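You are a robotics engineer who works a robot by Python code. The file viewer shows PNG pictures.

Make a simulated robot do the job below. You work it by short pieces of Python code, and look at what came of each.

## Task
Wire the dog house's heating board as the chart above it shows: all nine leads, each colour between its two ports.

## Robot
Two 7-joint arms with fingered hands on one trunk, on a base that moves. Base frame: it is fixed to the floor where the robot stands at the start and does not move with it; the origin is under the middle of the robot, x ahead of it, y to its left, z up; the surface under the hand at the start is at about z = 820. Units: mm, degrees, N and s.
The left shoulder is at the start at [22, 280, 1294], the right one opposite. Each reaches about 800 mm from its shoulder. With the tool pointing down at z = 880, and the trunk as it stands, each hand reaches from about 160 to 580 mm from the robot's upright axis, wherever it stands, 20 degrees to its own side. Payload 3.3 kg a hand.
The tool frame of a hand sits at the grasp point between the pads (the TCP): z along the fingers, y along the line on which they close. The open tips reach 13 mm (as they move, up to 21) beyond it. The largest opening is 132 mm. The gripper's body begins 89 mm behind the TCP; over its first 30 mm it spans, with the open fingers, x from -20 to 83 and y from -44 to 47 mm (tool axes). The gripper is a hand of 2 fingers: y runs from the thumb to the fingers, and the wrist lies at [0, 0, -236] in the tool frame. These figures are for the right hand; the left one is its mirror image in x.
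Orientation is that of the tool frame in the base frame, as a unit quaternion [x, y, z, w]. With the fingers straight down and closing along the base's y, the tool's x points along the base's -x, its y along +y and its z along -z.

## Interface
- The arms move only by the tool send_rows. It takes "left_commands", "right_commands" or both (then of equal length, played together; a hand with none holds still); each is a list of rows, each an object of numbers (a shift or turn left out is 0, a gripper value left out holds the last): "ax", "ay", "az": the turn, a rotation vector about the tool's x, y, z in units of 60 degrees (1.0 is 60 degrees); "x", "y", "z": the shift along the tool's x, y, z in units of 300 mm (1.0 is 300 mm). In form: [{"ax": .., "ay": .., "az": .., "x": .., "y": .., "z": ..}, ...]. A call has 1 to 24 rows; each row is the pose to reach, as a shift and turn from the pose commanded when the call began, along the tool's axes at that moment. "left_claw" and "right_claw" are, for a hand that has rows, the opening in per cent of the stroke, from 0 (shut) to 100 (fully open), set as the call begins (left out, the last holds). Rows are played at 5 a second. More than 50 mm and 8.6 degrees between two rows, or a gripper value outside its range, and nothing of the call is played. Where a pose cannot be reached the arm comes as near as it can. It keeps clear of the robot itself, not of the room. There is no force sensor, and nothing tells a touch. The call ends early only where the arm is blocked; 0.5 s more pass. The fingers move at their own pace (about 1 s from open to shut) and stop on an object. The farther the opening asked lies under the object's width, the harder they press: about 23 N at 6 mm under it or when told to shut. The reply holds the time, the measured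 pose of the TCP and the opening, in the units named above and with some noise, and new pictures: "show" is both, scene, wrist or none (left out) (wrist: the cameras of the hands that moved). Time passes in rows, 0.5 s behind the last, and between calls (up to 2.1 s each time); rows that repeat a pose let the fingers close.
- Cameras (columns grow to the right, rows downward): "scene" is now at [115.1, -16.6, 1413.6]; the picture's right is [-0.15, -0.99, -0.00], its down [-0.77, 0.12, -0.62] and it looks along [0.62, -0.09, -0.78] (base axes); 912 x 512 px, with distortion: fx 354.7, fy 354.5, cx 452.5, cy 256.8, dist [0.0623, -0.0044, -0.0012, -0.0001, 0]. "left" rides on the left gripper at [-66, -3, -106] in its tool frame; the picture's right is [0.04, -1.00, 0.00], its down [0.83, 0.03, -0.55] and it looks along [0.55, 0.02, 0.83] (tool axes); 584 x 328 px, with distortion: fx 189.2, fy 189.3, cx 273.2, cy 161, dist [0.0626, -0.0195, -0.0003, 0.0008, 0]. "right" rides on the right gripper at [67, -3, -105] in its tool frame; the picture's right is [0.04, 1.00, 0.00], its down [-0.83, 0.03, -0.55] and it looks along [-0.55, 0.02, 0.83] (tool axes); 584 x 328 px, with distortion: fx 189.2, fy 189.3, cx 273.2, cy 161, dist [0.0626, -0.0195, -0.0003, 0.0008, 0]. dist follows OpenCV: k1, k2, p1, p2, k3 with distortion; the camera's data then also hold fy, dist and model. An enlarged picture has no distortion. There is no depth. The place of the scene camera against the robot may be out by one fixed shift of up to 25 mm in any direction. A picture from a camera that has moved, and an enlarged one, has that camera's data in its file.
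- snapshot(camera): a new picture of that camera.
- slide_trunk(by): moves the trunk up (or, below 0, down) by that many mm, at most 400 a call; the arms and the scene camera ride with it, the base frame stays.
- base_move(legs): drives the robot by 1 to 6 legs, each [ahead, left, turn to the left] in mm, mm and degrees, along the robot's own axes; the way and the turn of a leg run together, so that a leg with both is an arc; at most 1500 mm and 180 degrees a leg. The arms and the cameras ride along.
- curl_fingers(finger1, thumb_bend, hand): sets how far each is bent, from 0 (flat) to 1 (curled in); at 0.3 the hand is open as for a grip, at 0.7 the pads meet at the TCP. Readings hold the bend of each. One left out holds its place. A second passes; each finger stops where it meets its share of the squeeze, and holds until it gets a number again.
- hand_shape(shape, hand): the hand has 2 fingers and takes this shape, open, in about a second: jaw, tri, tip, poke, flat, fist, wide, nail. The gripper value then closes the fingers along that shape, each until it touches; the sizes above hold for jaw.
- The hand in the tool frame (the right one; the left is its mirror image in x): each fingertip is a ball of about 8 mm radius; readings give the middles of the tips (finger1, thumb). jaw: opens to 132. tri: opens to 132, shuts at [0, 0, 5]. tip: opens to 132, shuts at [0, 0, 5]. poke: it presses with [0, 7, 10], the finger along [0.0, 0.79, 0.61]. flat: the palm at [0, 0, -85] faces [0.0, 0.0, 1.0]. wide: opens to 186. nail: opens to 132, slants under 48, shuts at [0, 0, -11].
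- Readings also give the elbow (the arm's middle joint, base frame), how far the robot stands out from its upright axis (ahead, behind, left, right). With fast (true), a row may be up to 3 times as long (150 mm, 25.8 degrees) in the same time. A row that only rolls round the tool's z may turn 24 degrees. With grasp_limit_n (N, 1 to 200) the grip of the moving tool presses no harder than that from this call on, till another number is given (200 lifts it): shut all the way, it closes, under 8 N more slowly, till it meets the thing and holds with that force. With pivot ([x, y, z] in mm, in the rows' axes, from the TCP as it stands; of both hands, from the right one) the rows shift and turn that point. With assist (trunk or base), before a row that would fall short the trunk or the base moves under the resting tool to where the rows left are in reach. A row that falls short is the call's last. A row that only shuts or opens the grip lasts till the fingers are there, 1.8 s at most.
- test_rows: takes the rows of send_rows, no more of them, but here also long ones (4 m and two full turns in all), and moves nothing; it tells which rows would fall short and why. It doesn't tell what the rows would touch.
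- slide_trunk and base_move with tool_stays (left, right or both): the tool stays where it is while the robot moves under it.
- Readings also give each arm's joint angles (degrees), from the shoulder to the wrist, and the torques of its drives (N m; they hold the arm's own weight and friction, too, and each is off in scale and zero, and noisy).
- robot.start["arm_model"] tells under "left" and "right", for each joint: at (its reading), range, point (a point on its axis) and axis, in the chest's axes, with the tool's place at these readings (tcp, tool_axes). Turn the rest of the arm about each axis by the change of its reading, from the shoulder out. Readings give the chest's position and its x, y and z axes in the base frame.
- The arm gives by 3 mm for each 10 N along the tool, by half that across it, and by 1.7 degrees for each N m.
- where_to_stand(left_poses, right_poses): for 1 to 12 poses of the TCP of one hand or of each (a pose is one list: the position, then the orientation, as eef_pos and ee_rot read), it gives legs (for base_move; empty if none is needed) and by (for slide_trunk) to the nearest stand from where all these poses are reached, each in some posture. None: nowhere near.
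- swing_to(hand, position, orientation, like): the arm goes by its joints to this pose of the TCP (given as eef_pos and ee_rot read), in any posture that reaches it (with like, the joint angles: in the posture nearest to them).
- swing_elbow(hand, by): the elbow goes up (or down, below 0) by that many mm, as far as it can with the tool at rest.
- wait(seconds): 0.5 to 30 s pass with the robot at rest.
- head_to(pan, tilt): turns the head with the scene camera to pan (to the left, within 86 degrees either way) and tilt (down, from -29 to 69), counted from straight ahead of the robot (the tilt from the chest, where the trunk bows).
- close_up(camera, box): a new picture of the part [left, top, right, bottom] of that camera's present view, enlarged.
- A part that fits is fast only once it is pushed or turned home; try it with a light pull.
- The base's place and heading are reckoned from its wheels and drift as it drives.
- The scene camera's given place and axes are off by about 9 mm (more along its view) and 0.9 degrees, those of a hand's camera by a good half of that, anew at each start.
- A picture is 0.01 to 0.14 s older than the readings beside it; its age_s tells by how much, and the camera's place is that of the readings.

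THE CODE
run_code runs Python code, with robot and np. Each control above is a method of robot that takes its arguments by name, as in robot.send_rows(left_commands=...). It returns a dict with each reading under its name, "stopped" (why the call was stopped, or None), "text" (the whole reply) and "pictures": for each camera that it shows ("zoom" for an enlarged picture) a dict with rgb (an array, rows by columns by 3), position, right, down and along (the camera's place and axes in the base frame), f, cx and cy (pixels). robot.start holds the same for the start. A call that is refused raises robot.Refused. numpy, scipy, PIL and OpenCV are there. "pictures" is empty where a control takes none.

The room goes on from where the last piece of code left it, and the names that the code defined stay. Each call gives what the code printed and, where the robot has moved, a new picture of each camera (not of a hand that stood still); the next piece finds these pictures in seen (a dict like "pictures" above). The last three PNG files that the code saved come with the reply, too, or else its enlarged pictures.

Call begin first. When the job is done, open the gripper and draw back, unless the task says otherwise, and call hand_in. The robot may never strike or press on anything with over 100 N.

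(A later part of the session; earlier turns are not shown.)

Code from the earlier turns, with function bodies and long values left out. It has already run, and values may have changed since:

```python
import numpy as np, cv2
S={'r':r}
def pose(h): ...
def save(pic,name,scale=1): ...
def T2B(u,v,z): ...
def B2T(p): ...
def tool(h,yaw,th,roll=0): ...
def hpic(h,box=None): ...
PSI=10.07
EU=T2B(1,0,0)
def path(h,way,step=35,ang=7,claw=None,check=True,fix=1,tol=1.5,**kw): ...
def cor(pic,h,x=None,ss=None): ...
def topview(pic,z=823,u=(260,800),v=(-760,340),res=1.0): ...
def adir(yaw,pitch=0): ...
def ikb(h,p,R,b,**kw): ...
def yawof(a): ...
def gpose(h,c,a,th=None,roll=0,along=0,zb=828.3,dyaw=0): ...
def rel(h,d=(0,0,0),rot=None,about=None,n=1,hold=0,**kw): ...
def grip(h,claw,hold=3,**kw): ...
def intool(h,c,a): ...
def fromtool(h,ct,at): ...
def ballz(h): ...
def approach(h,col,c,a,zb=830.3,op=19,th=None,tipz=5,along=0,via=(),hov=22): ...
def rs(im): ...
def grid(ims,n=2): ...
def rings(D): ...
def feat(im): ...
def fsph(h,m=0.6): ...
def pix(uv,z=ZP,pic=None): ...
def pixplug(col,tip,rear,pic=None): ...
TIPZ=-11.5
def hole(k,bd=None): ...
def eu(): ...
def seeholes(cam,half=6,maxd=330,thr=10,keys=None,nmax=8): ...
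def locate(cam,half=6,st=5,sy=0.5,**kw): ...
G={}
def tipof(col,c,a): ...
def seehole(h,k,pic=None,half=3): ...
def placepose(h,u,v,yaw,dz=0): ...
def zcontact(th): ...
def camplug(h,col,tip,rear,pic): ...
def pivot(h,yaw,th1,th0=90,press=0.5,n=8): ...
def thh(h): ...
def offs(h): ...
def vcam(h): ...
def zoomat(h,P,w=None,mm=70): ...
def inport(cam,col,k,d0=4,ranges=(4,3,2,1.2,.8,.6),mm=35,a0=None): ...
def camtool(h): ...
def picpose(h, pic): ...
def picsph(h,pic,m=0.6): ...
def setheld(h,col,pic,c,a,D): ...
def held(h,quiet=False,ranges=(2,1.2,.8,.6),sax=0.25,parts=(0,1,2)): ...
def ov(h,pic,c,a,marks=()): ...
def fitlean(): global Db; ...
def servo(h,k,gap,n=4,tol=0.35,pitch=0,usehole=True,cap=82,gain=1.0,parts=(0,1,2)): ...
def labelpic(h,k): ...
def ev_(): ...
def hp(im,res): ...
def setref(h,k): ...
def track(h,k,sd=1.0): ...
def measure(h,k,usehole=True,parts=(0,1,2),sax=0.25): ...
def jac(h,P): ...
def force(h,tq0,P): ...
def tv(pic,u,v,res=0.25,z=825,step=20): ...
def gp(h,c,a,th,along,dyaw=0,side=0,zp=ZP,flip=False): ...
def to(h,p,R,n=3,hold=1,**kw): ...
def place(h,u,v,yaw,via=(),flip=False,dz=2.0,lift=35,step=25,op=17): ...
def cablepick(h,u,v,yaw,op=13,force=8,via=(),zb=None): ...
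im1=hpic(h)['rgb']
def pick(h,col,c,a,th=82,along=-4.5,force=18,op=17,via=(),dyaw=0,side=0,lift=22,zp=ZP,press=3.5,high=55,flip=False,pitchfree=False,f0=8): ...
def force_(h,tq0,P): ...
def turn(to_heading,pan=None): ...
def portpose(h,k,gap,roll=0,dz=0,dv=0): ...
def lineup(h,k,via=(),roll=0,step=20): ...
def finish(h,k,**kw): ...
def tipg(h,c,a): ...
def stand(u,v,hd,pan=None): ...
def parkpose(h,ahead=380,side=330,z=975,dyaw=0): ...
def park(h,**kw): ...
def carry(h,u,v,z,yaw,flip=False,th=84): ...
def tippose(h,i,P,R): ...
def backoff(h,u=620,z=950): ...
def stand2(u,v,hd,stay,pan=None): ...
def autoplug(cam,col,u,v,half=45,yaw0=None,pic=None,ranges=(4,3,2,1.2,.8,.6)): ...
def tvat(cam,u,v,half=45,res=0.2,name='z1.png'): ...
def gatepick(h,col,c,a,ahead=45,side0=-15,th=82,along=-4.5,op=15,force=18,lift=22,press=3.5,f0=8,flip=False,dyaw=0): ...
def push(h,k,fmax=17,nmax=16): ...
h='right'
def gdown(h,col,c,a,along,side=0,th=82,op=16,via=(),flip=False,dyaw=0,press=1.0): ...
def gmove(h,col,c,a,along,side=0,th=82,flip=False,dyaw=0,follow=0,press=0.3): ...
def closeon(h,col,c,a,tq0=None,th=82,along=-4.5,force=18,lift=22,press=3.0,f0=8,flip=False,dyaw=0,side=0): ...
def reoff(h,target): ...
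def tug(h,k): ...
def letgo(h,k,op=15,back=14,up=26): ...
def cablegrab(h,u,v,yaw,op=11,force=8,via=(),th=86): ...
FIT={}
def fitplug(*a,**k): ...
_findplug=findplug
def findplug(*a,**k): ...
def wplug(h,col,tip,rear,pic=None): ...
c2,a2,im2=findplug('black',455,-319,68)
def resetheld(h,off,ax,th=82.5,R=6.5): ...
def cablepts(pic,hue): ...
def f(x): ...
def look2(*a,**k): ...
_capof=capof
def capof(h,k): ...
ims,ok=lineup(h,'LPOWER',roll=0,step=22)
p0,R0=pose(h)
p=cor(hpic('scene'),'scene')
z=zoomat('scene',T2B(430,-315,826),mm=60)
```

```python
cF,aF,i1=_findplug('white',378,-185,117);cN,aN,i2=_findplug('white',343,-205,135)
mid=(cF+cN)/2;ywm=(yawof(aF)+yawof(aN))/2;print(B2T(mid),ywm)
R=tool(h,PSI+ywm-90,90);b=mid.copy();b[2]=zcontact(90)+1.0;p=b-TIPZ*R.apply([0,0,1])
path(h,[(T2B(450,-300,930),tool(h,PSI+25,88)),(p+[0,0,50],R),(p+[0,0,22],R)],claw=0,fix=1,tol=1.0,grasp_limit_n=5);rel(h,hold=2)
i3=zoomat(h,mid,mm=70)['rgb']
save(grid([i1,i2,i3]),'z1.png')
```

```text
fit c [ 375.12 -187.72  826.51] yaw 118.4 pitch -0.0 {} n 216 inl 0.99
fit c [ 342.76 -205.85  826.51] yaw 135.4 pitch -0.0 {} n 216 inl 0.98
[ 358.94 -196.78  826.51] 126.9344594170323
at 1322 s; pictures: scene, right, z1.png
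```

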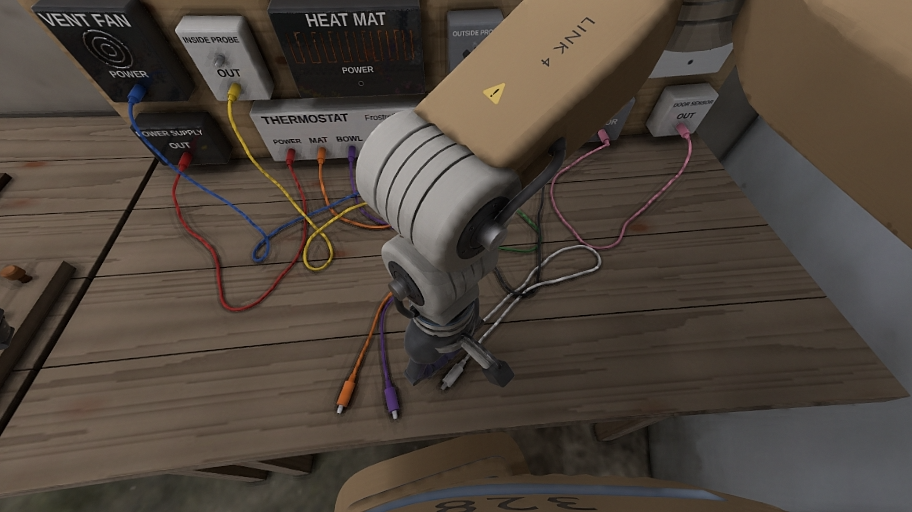

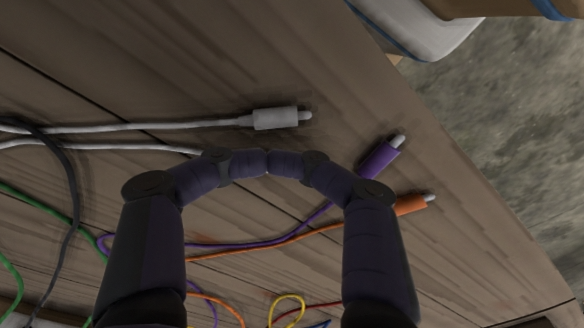

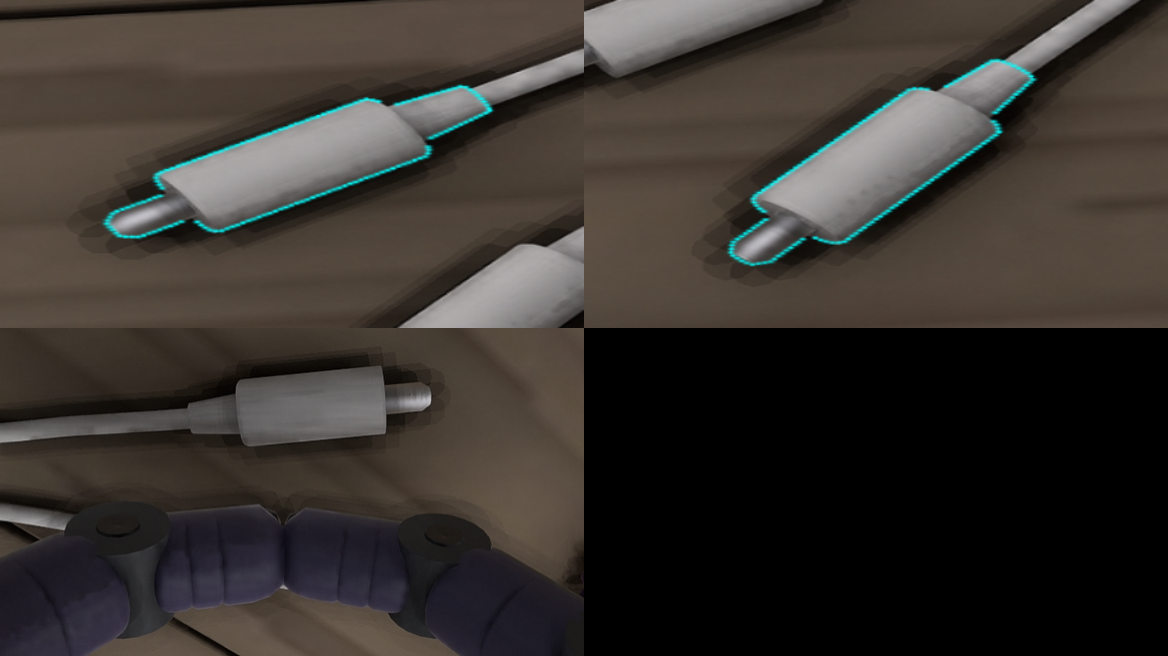

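```python
tq0=np.array(S['r'][h+'_joint torques'])
to(h,p+[0,0,8],R,n=3);print(force_(h,tq0,p));to(h,p+[0,0,0.5],R,n=3);F=force_(h,tq0,p);print(F)
i0=zoomat(h,mid,mm=70)['rgb']
if F[2]>-10:
    rel(h,30*adir(ywm-90-8),n=6,hold=1);print(force_(h,tq0,p))
    rel(h,-4*adir(ywm-90)+[0,0,45],n=3)
path(h,[carry(h,400,-175,885,115,th=82)],claw=20,fix=0);rel(h,hold=2)
i1=tvat(h,385,-180,half=55,res=0.2,name='z0.png')
save(i0,'z1.png')
```

```text
[ 0.39 -0.15  1.8 ]
[ 0.13  0.24 -0.57]
[0.31 0.07 0.81]
at 1331 s; pictures: scene, right, z0.png, z1.png
```

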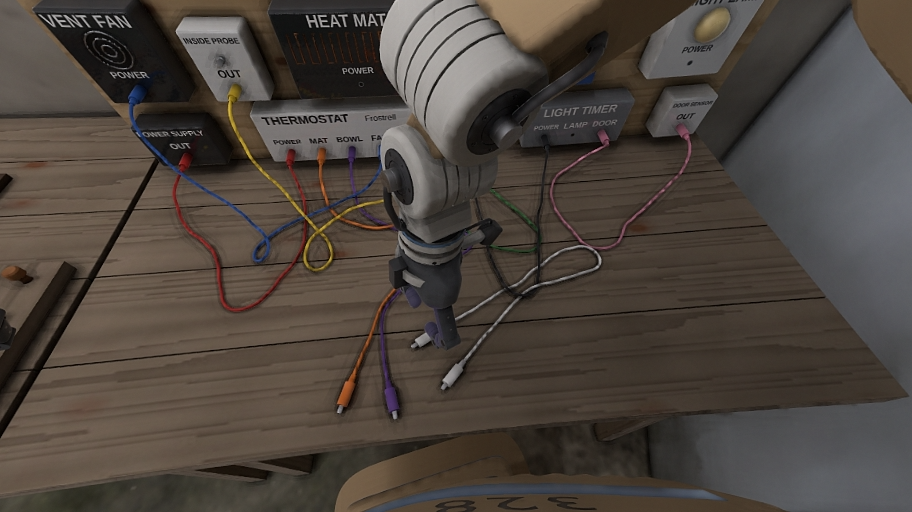

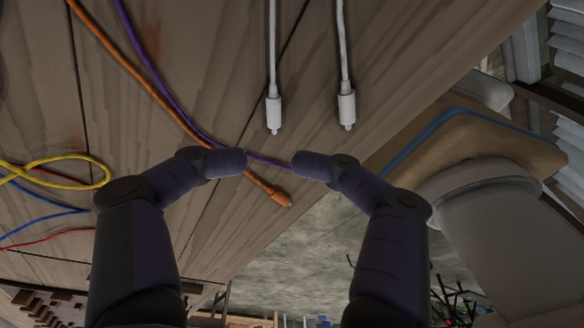

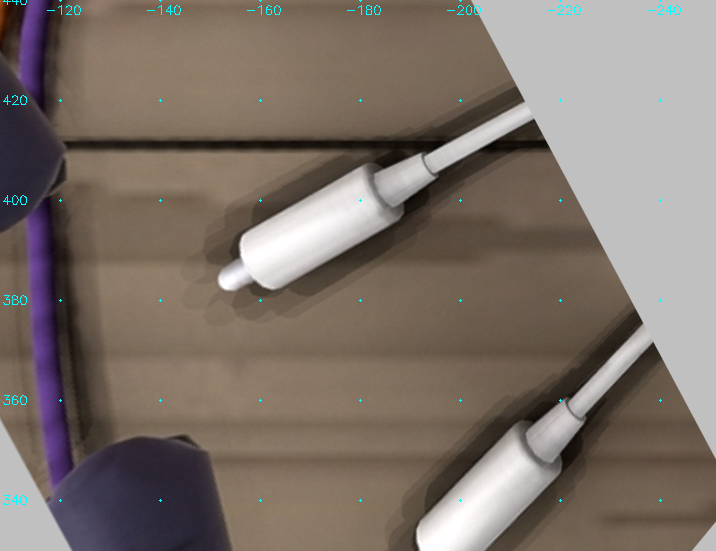

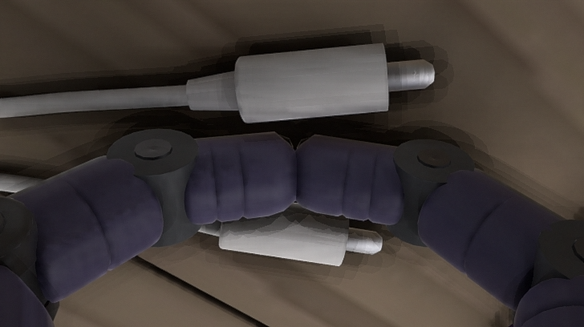

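```python
c,a_,im=findplug('white',395,-172,120,cam=h)
ims=pick(h,'white',c,a_,high=45)
save(grid(ims),'z1.png')
path(h,[carry(h,370,-220,880,125),carry(h,350,-330,890,125),carry(h,380,-470,905,100)],step=25,ang=7,fix=0)
c,a,pic=held(h)
```

```text
fit c [ 395.32 -173.44  826.52] yaw 119.8 pitch 0.0 {} n 177 inl 0.97
fit c [ 396.32 -172.24  826.53] yaw 119.8 pitch 0.3 {} n 170 inl 0.91
down: err [-0.45 -0.29  0.01] F [-1.58 -1.27 -8.15]
fit c [ 394.82 -172.77  826.5 ] yaw 119.4 pitch 0.1 {'R': 6.55, 'r1': 3.95, 'r2': 2.97} n 124 inl 0.90
closed: off 0.9 ax 4.9 w 12.6
  held: off 2.2 ax 5.0 y -0.4 th 82.9 yawrel 0.1 w 8.0
NOT IN REACH: right hand would fall short: row 5, 6, 7 (row 5: joint 3, 4 at its end (1 is at the shoulder); short by 37.0 mm and 6.0 degrees; another posture of the arm reaches the last pose; with assist the robot looks for a place from which the rows are in reach)
right fingertips at the last pose, as now bent (base frame): [[448.0, -400.0, 916.0], [471.0, -391.0, 917.0]]
Traceback (most recent call last):
  File "code206", line 5, in <module>
    path(h,[carry(h,370,-220,880,125),carry(h,350,-330,890,125),carry(h,380,-470,905,100)],step=25,ang=7,fix=0)
    ~~~~^^^^^^^^^^^^^^^^^^^^^^^^^^^^^^^^^^^^^^^^^^^^^^^^^^^^^^^^^^^^^^^^^^^^^^^^^^^^^^^^^^^^^^^^^^^^^^^^^^^^^^^
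  File "code23", line 23, in path
    if not ok: print('NOT IN REACH:',t);raise RuntimeError('reach')
                                        ^^^^^^^^^^^^^^^^^^^^^^^^^^^
RuntimeError: reach
at 1338 s; pictures: scene, right, z1.png
```

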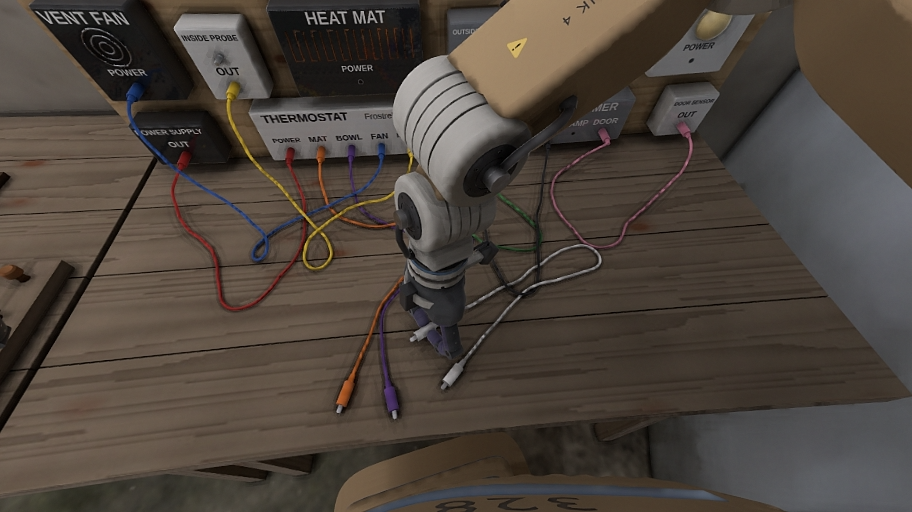

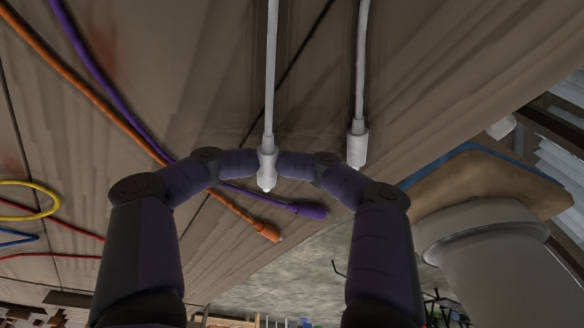

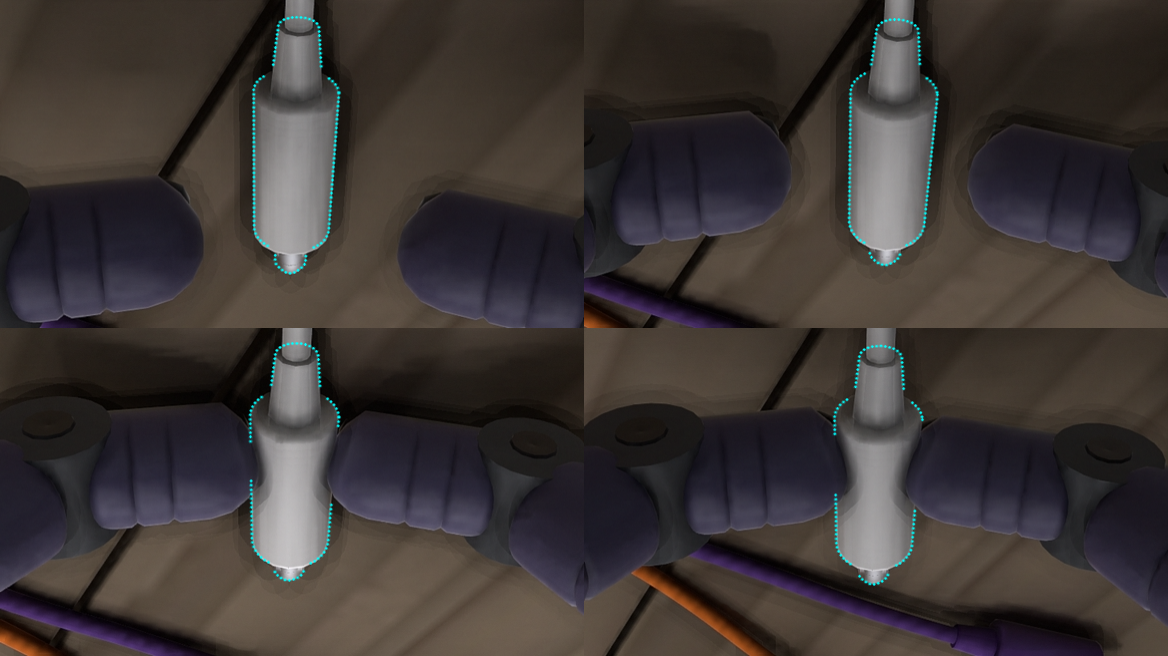

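```python
path(h,[carry(h,375,-200,875,122)],step=25,fix=0)
stand2(30,-150,0,'right',pan=-15)
path(h,[carry(h,345,-330,895,122),carry(h,380,-470,915,100)],step=25,ang=7,fix=0)
c,a,pic=held(h);print(B2T(S['r']['right_elbow']))
```

```text
base [  30.7 -153.3    0.1] None
  held: off 2.6 ax 4.9 y -0.3 th 85.6 yawrel 0.6 w 7.4
[ 236.28 -638.04 1275.  ]
at 1346 s; pictures: scene, right, left, 3422_zoom.png
```

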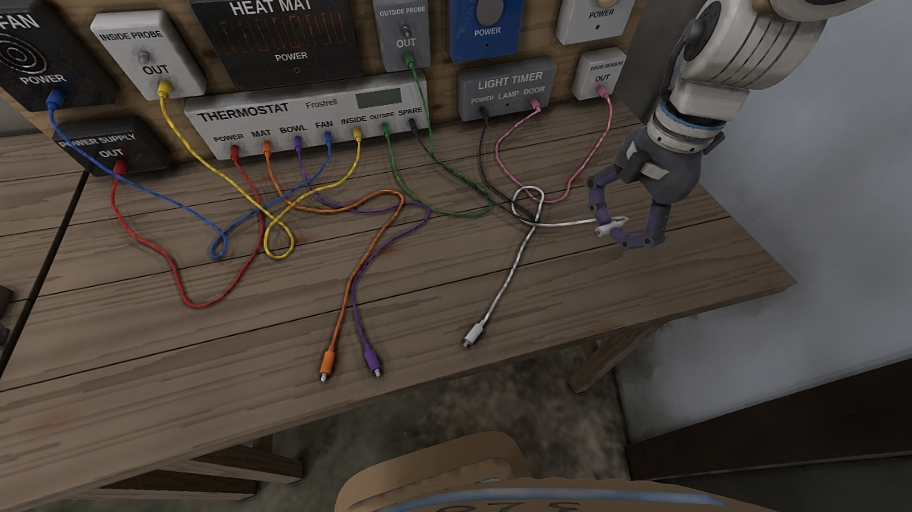

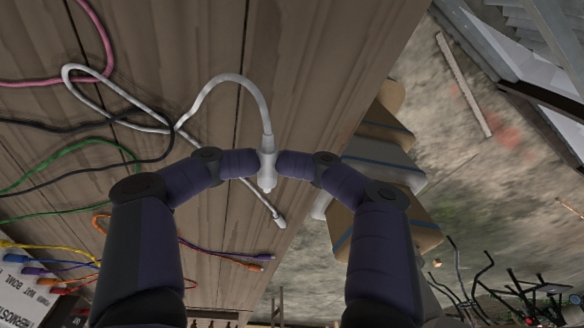

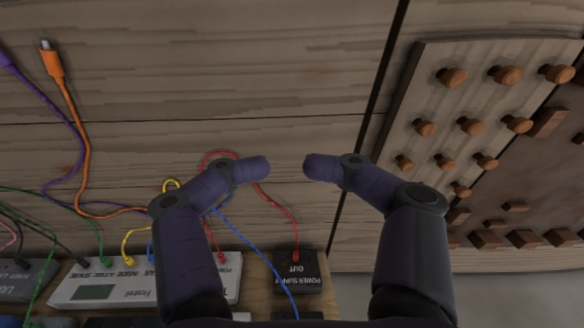

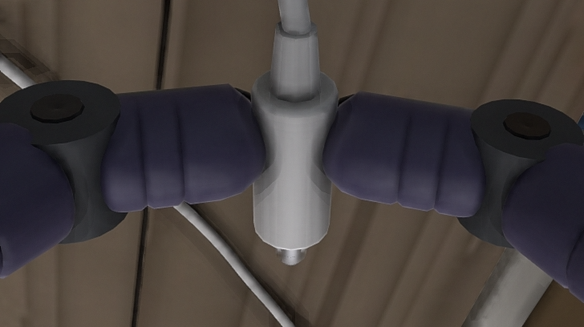

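```python
stand(138,-155,0)
print(B2T(S['r']['right_elbow']),B2T(pose(h)[0]))
path(h,[carry(h,540,-520,915,50),carry(h,590,-520,905,5)],step=25,ang=7,fix=0)
stand2(140,-190,14,'right',pan=-28)
c,a,pic=held(h)
locate('scene',half=9)
```

```text
base [ 135.5 -153.9    0.1] None
[ 345.12 -642.24 1275.4 ] [ 486.41 -471.72  913.2 ]
base [ 142.9 -191.3   14.1] None
  held: off 2.7 ax 5.0 y -0.6 th 83.5 yawrel 0.4 w 7.2
board [ 1.    0.91 -0.77] yaw 0.11 {'heat': 0.05, 'warmer': 0.04, 'LLAMP': 0.04}
at 1357 s; pictures: scene, right, left, 3432_zoom.png, 3433_zoom.png, 3434_zoom.png
```

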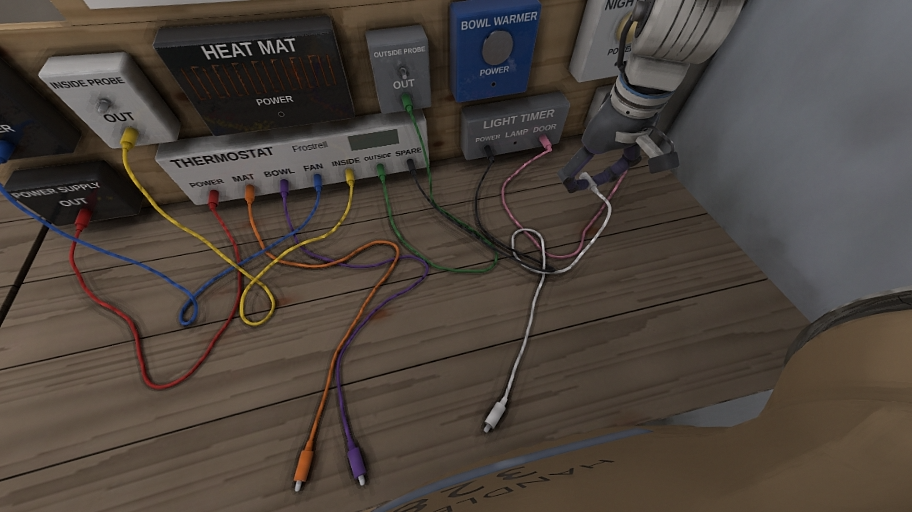

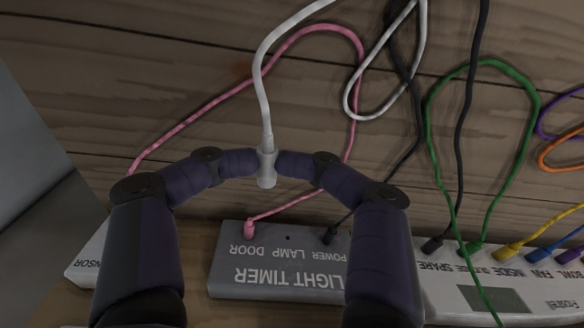

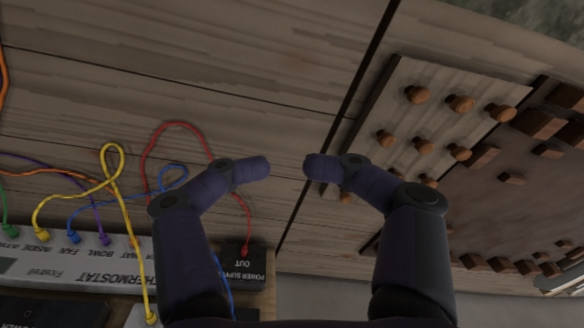

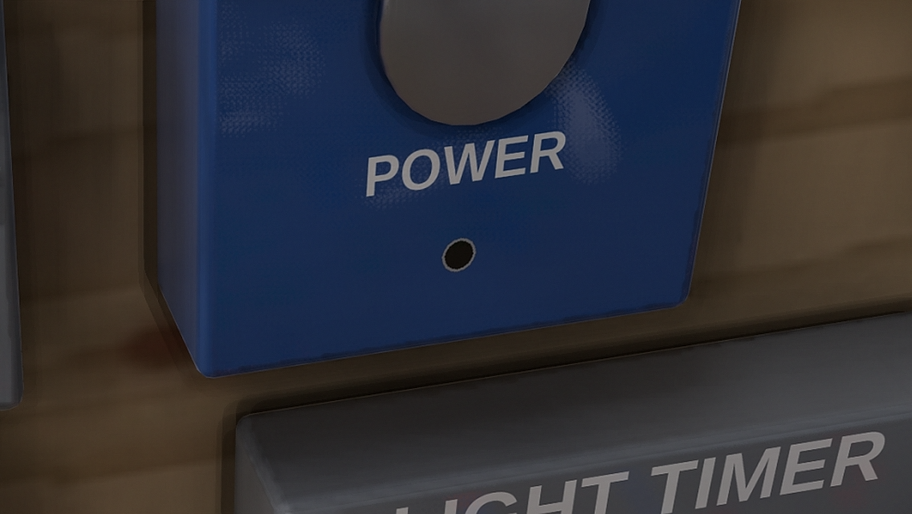

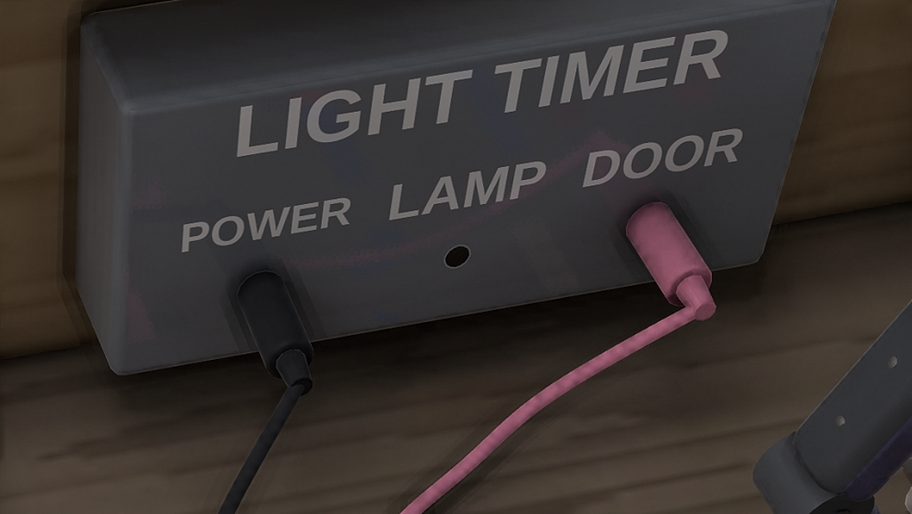

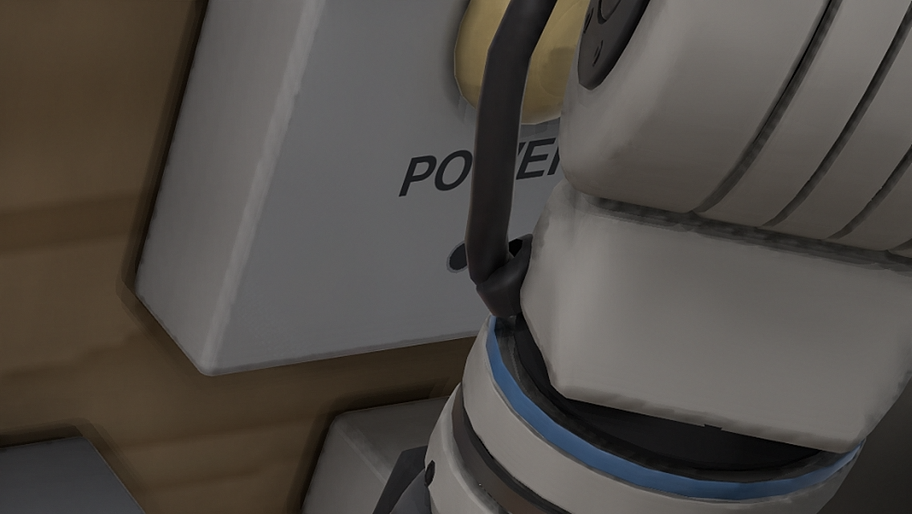

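```python
import inspect
h='right'
ims,ok=lineup(h,'LLAMP',via=[carry(h,660,-480,885,0,th=82)],roll=0,step=22)
print(ok);save(grid(ims),'z1.png')
```

```text
held: off 2.8 ax 4.9 y -0.5 th 82.2 yawrel 0.3 w 6.8
board [ 1.17  1.7  -0.5 ] yaw 0.12 {'LLAMP': 0.0}
  gap 31.6 dv 0.28 dz -0.71 | yaw 0.3 pitch 0.4 | hole | off 2.8 ax 4.9 th 82.3 hand 81.9 w 6.8 | tq [17.29, -1.28, 3.93, -1.23, 0.17, -0.15]
  gap 15.4 dv -1.25 dz 0.13 | yaw 0.3 pitch 0.3 | hole | off 2.7 ax 4.9 th 82.2 hand 81.9 w 7.0 | tq [17.69, -1.22, 3.78, -1.56, 0.24, -0.21]
board [ 1.19 -0.08 -1.31] yaw 0.12 {'LLAMP': 0.0}
  gap 15.4 dv -1.28 dz 0.16 | yaw 0.3 pitch 0.4 | trk 1.00 [-0.  0. -0.] | off 2.8 ax 4.9 th 82.3 hand 81.9 w 7.0 | tq [17.69, -1.22, 3.78, -1.56, 0.24, -0.21]
  gap 3.4 dv -0.66 dz 0.37 | yaw 0.3 pitch 0.5 | trk 0.96 [-1.   1.1  0.3] | off 2.8 ax 4.9 th 82.4 hand 81.9 w 7.0 | tq [18.15, -1.15, 3.77, -1.77, 0.28, -0.21]
  gap 1.9 dv 1.08 dz 0.55 | yaw -0.3 pitch 0.4 | trk 0.94 [0.7 0.7 0.9] | off 2.8 ax 4.9 th 82.3 hand 82.0 w 7.0 | tq [17.8, -1.86, 3.6, -2.38, 0.12, -0.07]
  gap 2.1 dv -0.55 dz -0.08 | yaw -0.3 pitch 0.4 | trk 0.98 [ 0.4 -0.4 -0.8] | off 2.8 ax 4.9 th 82.3 hand 82.0 w 7.0 | tq [17.49, -1.8, 3.47, -2.55, 0.11, -0.04]
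  gap 3.1 dv 0.66 dz -0.49 | yaw -0.3 pitch 0.4 | trk 0.96 [ 0.1 -0.4  0.5] | off 2.8 ax 4.9 th 82.4 hand 82.0 w 7.0 | tq [18.54, -1.07, 3.66, -1.84, 0.19, -0.13]
True
at 1363 s; pictures: scene, right, z1.png
```

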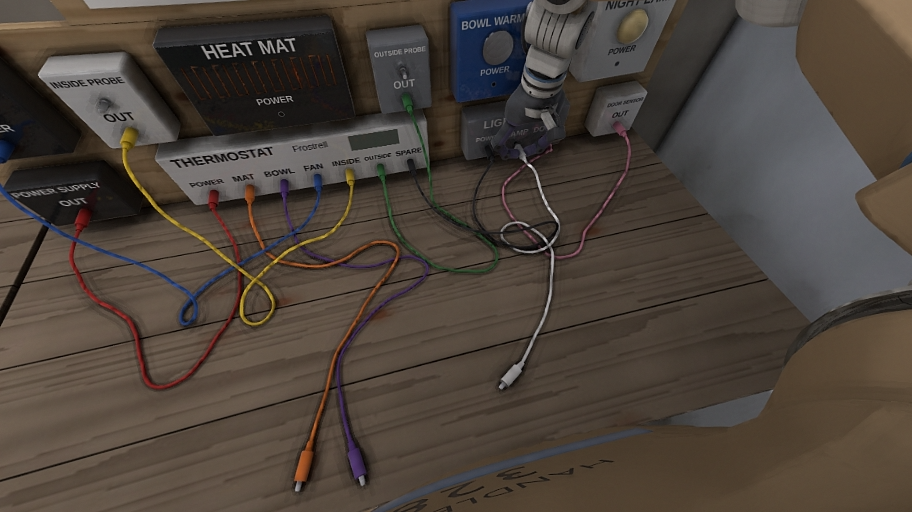

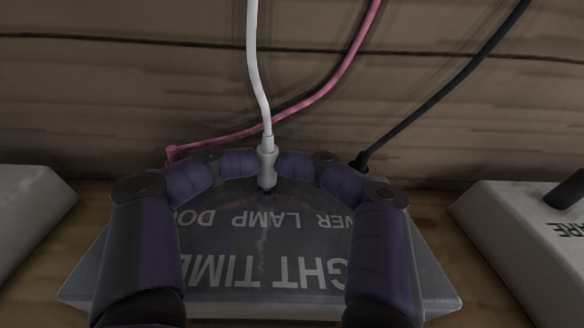

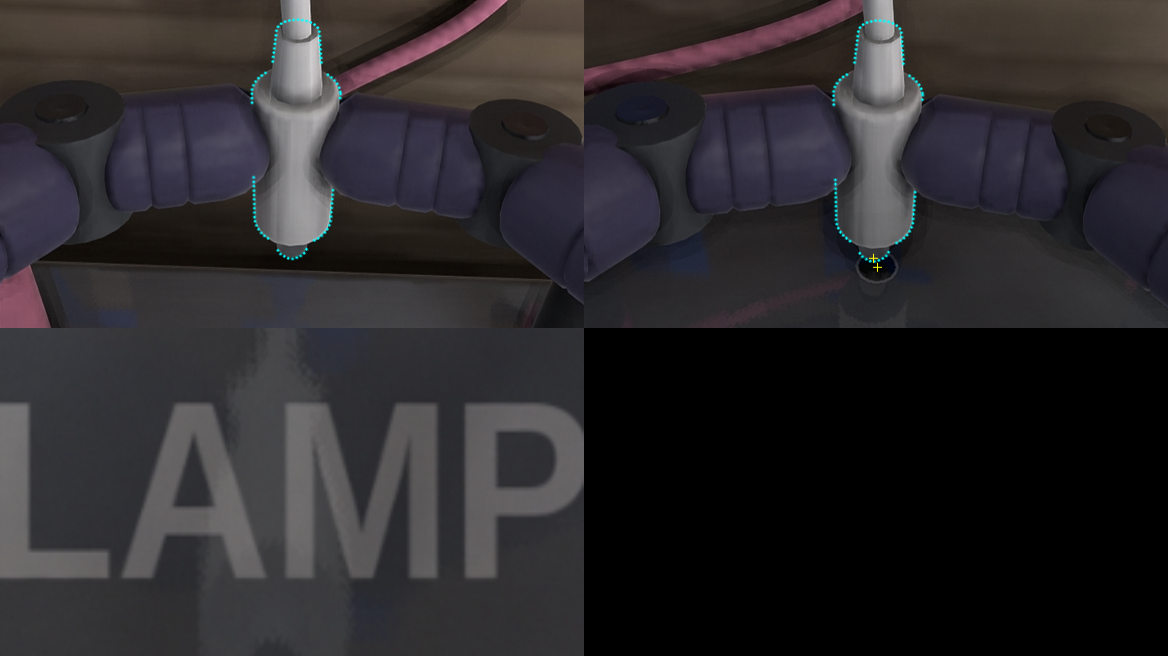

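```python
finish(h,'LLAMP')
```

```text
gap 3.0 dv 0.65 dz -0.48 | yaw -0.3 pitch 0.4 | trk 0.96 [-0. -0.  0.] | off 2.8 ax 4.9 th 82.4 hand 82.0 w 7.0 | tq [18.54, -1.07, 3.66, -1.84, 0.19, -0.13]
  gap 1.1 dv -0.06 dz -1.89 | yaw -0.4 pitch 2.5 | trk 0.97 [ 0.2  0.3 -0.1] | off 2.9 ax 4.8 th 84.5 hand 82.0 w 6.3 | tq [18.19, -1.28, 3.57, -2.07, 0.33, -0.21]
      F [ 0.95  0.04 -1.17]
  gap -0.7 dv -0.10 dz -2.22 | yaw -1.2 pitch 7.5 | trk 0.96 [-1.1 -0.6  0.2] | off 3.5 ax 4.8 th 89.3 hand 81.9 w 6.2 | tq [18.9, -1.42, 3.79, -2.7, 1.11, -0.53]
      F [ 4.26  0.42 -2.33]
  gap -1.4 dv -0.08 dz -2.05 | yaw -2.0 pitch 2.7 | trk 0.96 [ 0.1  0.9 -0. ] | off 3.4 ax 4.9 th 84.7 hand 82.0 w 6.2 | tq [19.67, -1.56, 4.05, -2.65, 0.96, -0.32]
      F [ 2.68  0.69 -0.1 ]
  gap -2.6 dv -0.06 dz -1.96 | yaw -1.1 pitch 2.9 | trk 0.97 [-0.  -1.1  0.1] | off 3.6 ax 4.8 th 84.9 hand 82.0 w 6.2 | tq [20.21, -1.74, 3.79, -4.04, 1.63, -1.04]
      F [ 7.13 -0.19 -1.93]
  gap -3.9 dv -0.03 dz -1.84 | yaw -0.7 pitch 1.1 | trk 0.95 [0.8 1.1 0.4] | off 3.7 ax 4.7 th 83.2 hand 82.2 w 6.2 | tq [21.39, -1.71, 3.98, -5.49, 2.35, -1.76]
      F [11.16 -0.94 -1.8 ]
  gap -7.2 dv -0.04 dz -1.59 | yaw 0.2 pitch 1.6 | trk 0.96 [-0.2 -1.5 -1.2] | off 3.9 ax 4.5 th 83.9 hand 82.3 w 6.3 | tq [21.76, -1.48, 3.77, -5.35, 2.6, -1.91]
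      F [12.21 -1.22 -2.25]
  gap -9.0 dv -0.09 dz -1.37 | yaw -0.1 pitch -0.3 | trk 0.97 [-0.5  1.1 -0. ] | off 4.0 ax 4.6 th 82.1 hand 82.4 w 6.3 | tq [22.34, -1.55, 3.76, -5.79, 2.68, -1.96]
      F [12.35 -1.31 -1.39]
  gap -9.6 dv -0.05 dz -1.48 | yaw -0.1 pitch 2.8 | trk 0.95 [1.1 0.1 0.6] | off 4.6 ax 4.3 th 85.1 hand 82.4 w 6.3 | tq [24.58, -1.58, 3.94, -7.5, 3.88, -2.75]
      F [17.93 -1.89 -0.96]
  gap -8.7 dv 0.00 dz -1.87 | yaw -0.4 pitch 1.3 | trk 0.96 [-0.5  1.1 -0.8] | off 3.9 ax 4.8 th 83.4 hand 82.0 w 5.9 | tq [18.81, -1.54, 3.32, -2.0, -0.41, 0.49]
tug F -3.6 moved 0.9
NOT SEATED
at 1372 s; pictures: scene, right, z1.png
```

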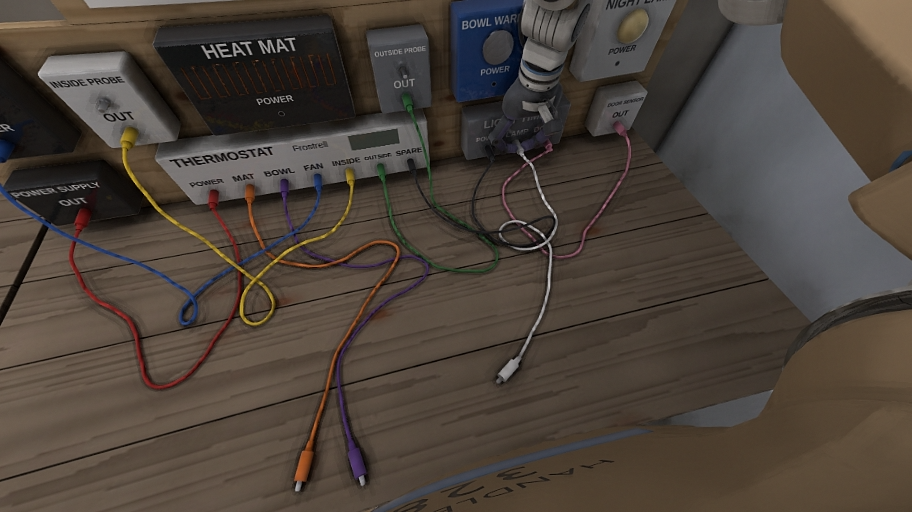

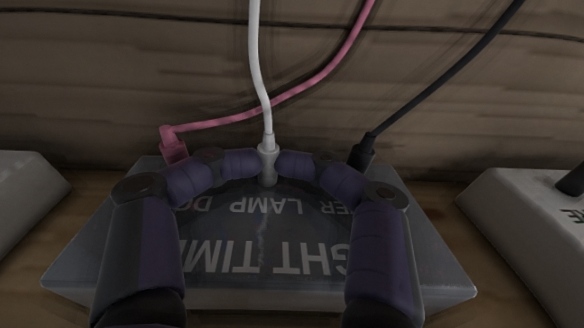

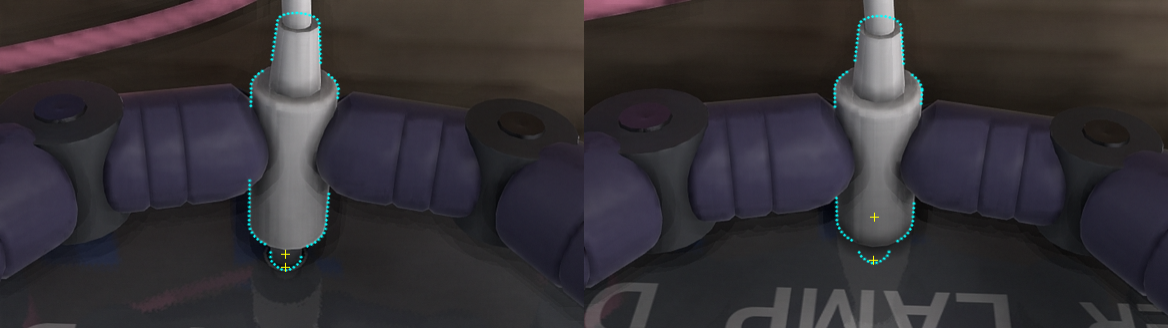

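```python
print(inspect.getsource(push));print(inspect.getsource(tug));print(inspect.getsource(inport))
im1=zoomat(h,hole('LLAMP')-10*eu(),mm=35)['rgb'];im2=zoomat('scene',hole('LLAMP')-10*eu(),mm=60)['rgb'];save(grid([im1,im2]),'z1.png')
```

```text
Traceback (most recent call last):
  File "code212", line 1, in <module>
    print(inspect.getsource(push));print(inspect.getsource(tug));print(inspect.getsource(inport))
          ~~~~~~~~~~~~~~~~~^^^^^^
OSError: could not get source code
at 1372 s; pictures: none, as the robot has not moved
```

```python
im1=zoomat(h,hole('LLAMP')-10*eu(),mm=35)['rgb'];im2=zoomat('scene',hole('LLAMP')-10*eu(),mm=60)['rgb'];save(grid([im1,im2]),'z1.png')
```

```text
at 1372 s; pictures: z1.png
```

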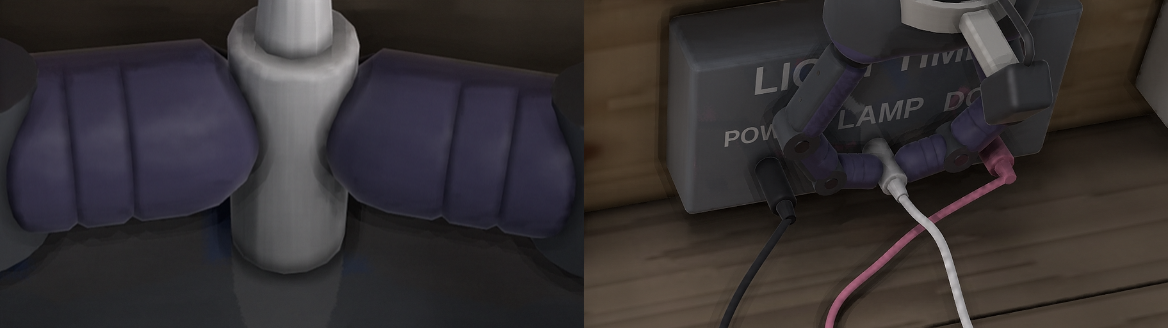

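```python
k='LLAMP';g=G[h];print(g['D'])
def meas():
    c,a,t,P,pic=measure(h,k,parts=(0,2),sax=0.7);F=force_(h,g['tq0'],hole(k));print('    F',F.round(1));return (P-t)@eu(),F[0]
gap,F=meas()
for i in range(4):
    if F>17:break
    rel(h,min(3,max(1,(19-F)/3.6))*eu(),n=2,hold=1);gap,F=meas()
g['gap']=gap;g['F']=F
print(tug(h,k))
```

```text
{'R': np.float64(6.546049385889123), 'L': 28.0, 'rp': 2.7, 'Lp': 8.9, 'Lr': 10.0, 'r1': np.float64(3.9521786036313085), 'r2': np.float64(2.968397868968303), 'ch': 0.6, 'tp': 1.6, 'tr': 1.1, 'mode': 2}
  gap -8.7 dv -0.04 dz -1.82 | yaw -0.2 pitch 1.2 | trk 0.96 [-0.2 -1.5  1.8] | off 4.0 ax 4.6 th 83.4 hand 82.2 w 5.9 | tq [19.94, -1.11, 2.87, -4.28, 0.51, -0.87]
    F [ 3.3 -2.1  0.3]
  gap -8.8 dv -0.03 dz -1.67 | yaw -0.1 pitch 1.1 | trk 0.96 [-0.   0.2 -0.1] | off 4.2 ax 4.0 th 83.5 hand 82.5 w 5.8 | tq [22.94, -1.05, 3.64, -6.58, 2.34, -2.33]
    F [12.1 -2.8  0.9]
  gap -9.0 dv -0.01 dz -1.80 | yaw -0.2 pitch 1.8 | trk 0.96 [ 0.1 -0.1 -0.1] | off 4.2 ax 3.8 th 84.3 hand 82.5 w 5.9 | tq [22.91, -1.05, 3.79, -7.49, 3.66, -2.57]
    F [17.2 -1.7 -2.8]
  gap -8.7 dv -0.01 dz -1.69 | yaw -0.3 pitch 0.2 | trk 0.96 [ 0.6 -1.1 -0.1] | off 4.2 ax 4.6 th 82.3 hand 82.3 w 5.8 | tq [19.9, -1.03, 3.33, -2.11, -0.43, 0.3]
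tug F -3.5 moved 0.3
True
at 1376 s; pictures: scene, 3507_zoom.png, 3510_zoom.png, 3511_zoom.png
```

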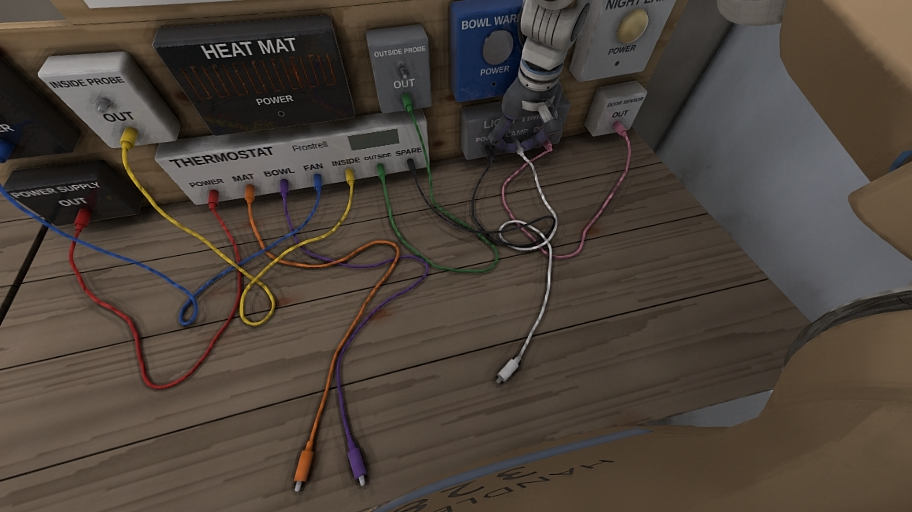

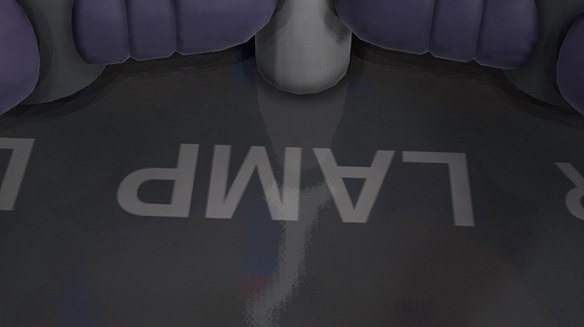

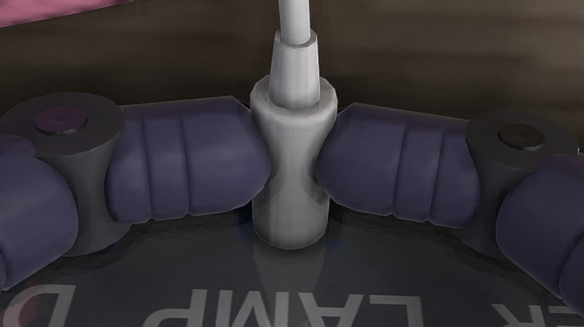

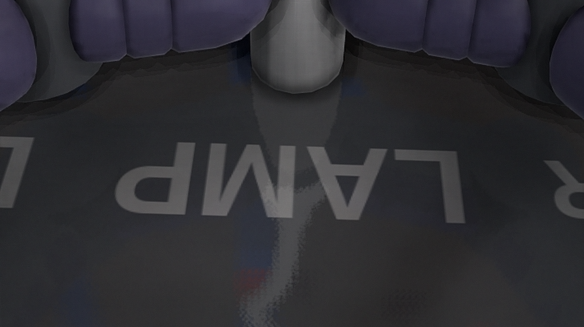

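```python
letgo(h,k)
imw=zoomat(h,hole(k)-12*eu(),mm=45)['rgb']
p0,R0=pose(h);path(h,[(p0-45*EU+[0,0,15],R0),(T2B(600,-560,980),tool(h,PSI,82))],fix=0)
locate('scene',half=9)
r1=inport('scene','white','LLAMP',d0=0.5);r2=inport('scene','black','LPOWER',d0=0.5)
save(grid([imw,r1[3],r2[3],zoomat('scene',hole(k)-10*eu(),mm=80)['rgb']]),'z1.png')
```

```text
board [ 1.17  1.01 -0.9 ] yaw 0.10 {'heat': 0.03, 'warmer': 0.05, 'lamp': 0.04}
white LLAMP body-face gap -1.1 yaw 1.0 pitch 1.2
black LPOWER body-face gap -0.4 yaw -1.9 pitch 1.8
at 1381 s; pictures: scene, right, z1.png
```

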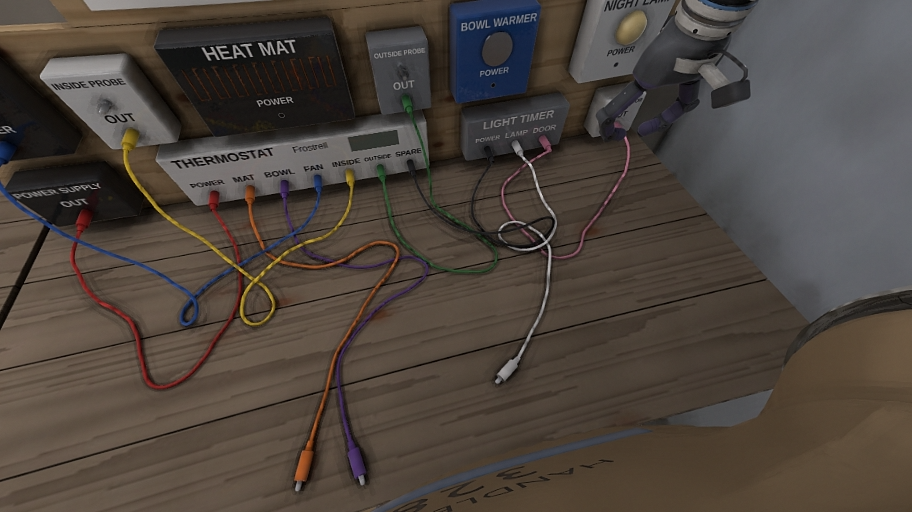

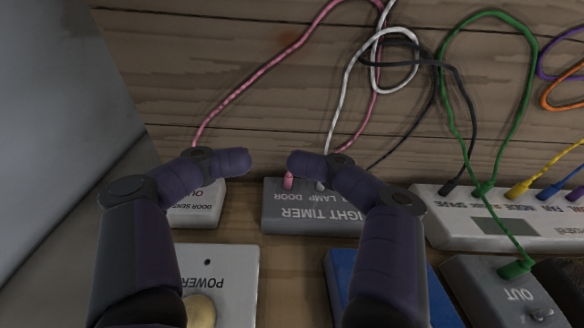

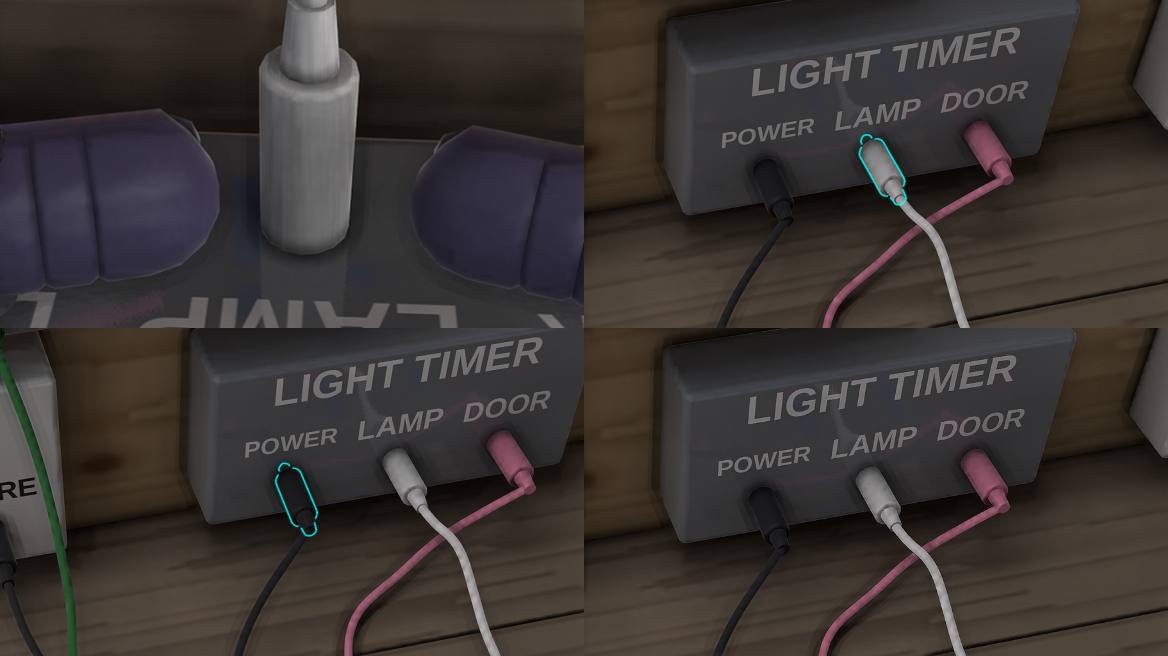

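```python
c,a_,im=pixplug('white',(497,381),(519,361));print(B2T(c),yawof(a_),FIT)
r=robot.close_up(camera='scene',box=[450,190,610,280]);z=r['pictures']['zoom']['rgb']
r2=robot.close_up(camera=h,box=[310,0,470,110]);z2=r2['pictures']['zoom']['rgb']
save(z,'z1.png');save(z2,'z2.png');save(im,'z3.png')
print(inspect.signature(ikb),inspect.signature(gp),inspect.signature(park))
```

```text
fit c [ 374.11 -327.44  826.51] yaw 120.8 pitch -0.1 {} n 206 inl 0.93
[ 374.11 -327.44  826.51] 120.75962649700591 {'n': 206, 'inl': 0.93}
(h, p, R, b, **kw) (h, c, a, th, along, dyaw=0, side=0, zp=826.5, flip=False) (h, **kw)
at 1381 s; pictures: z1.png, z2.png, z3.png
```

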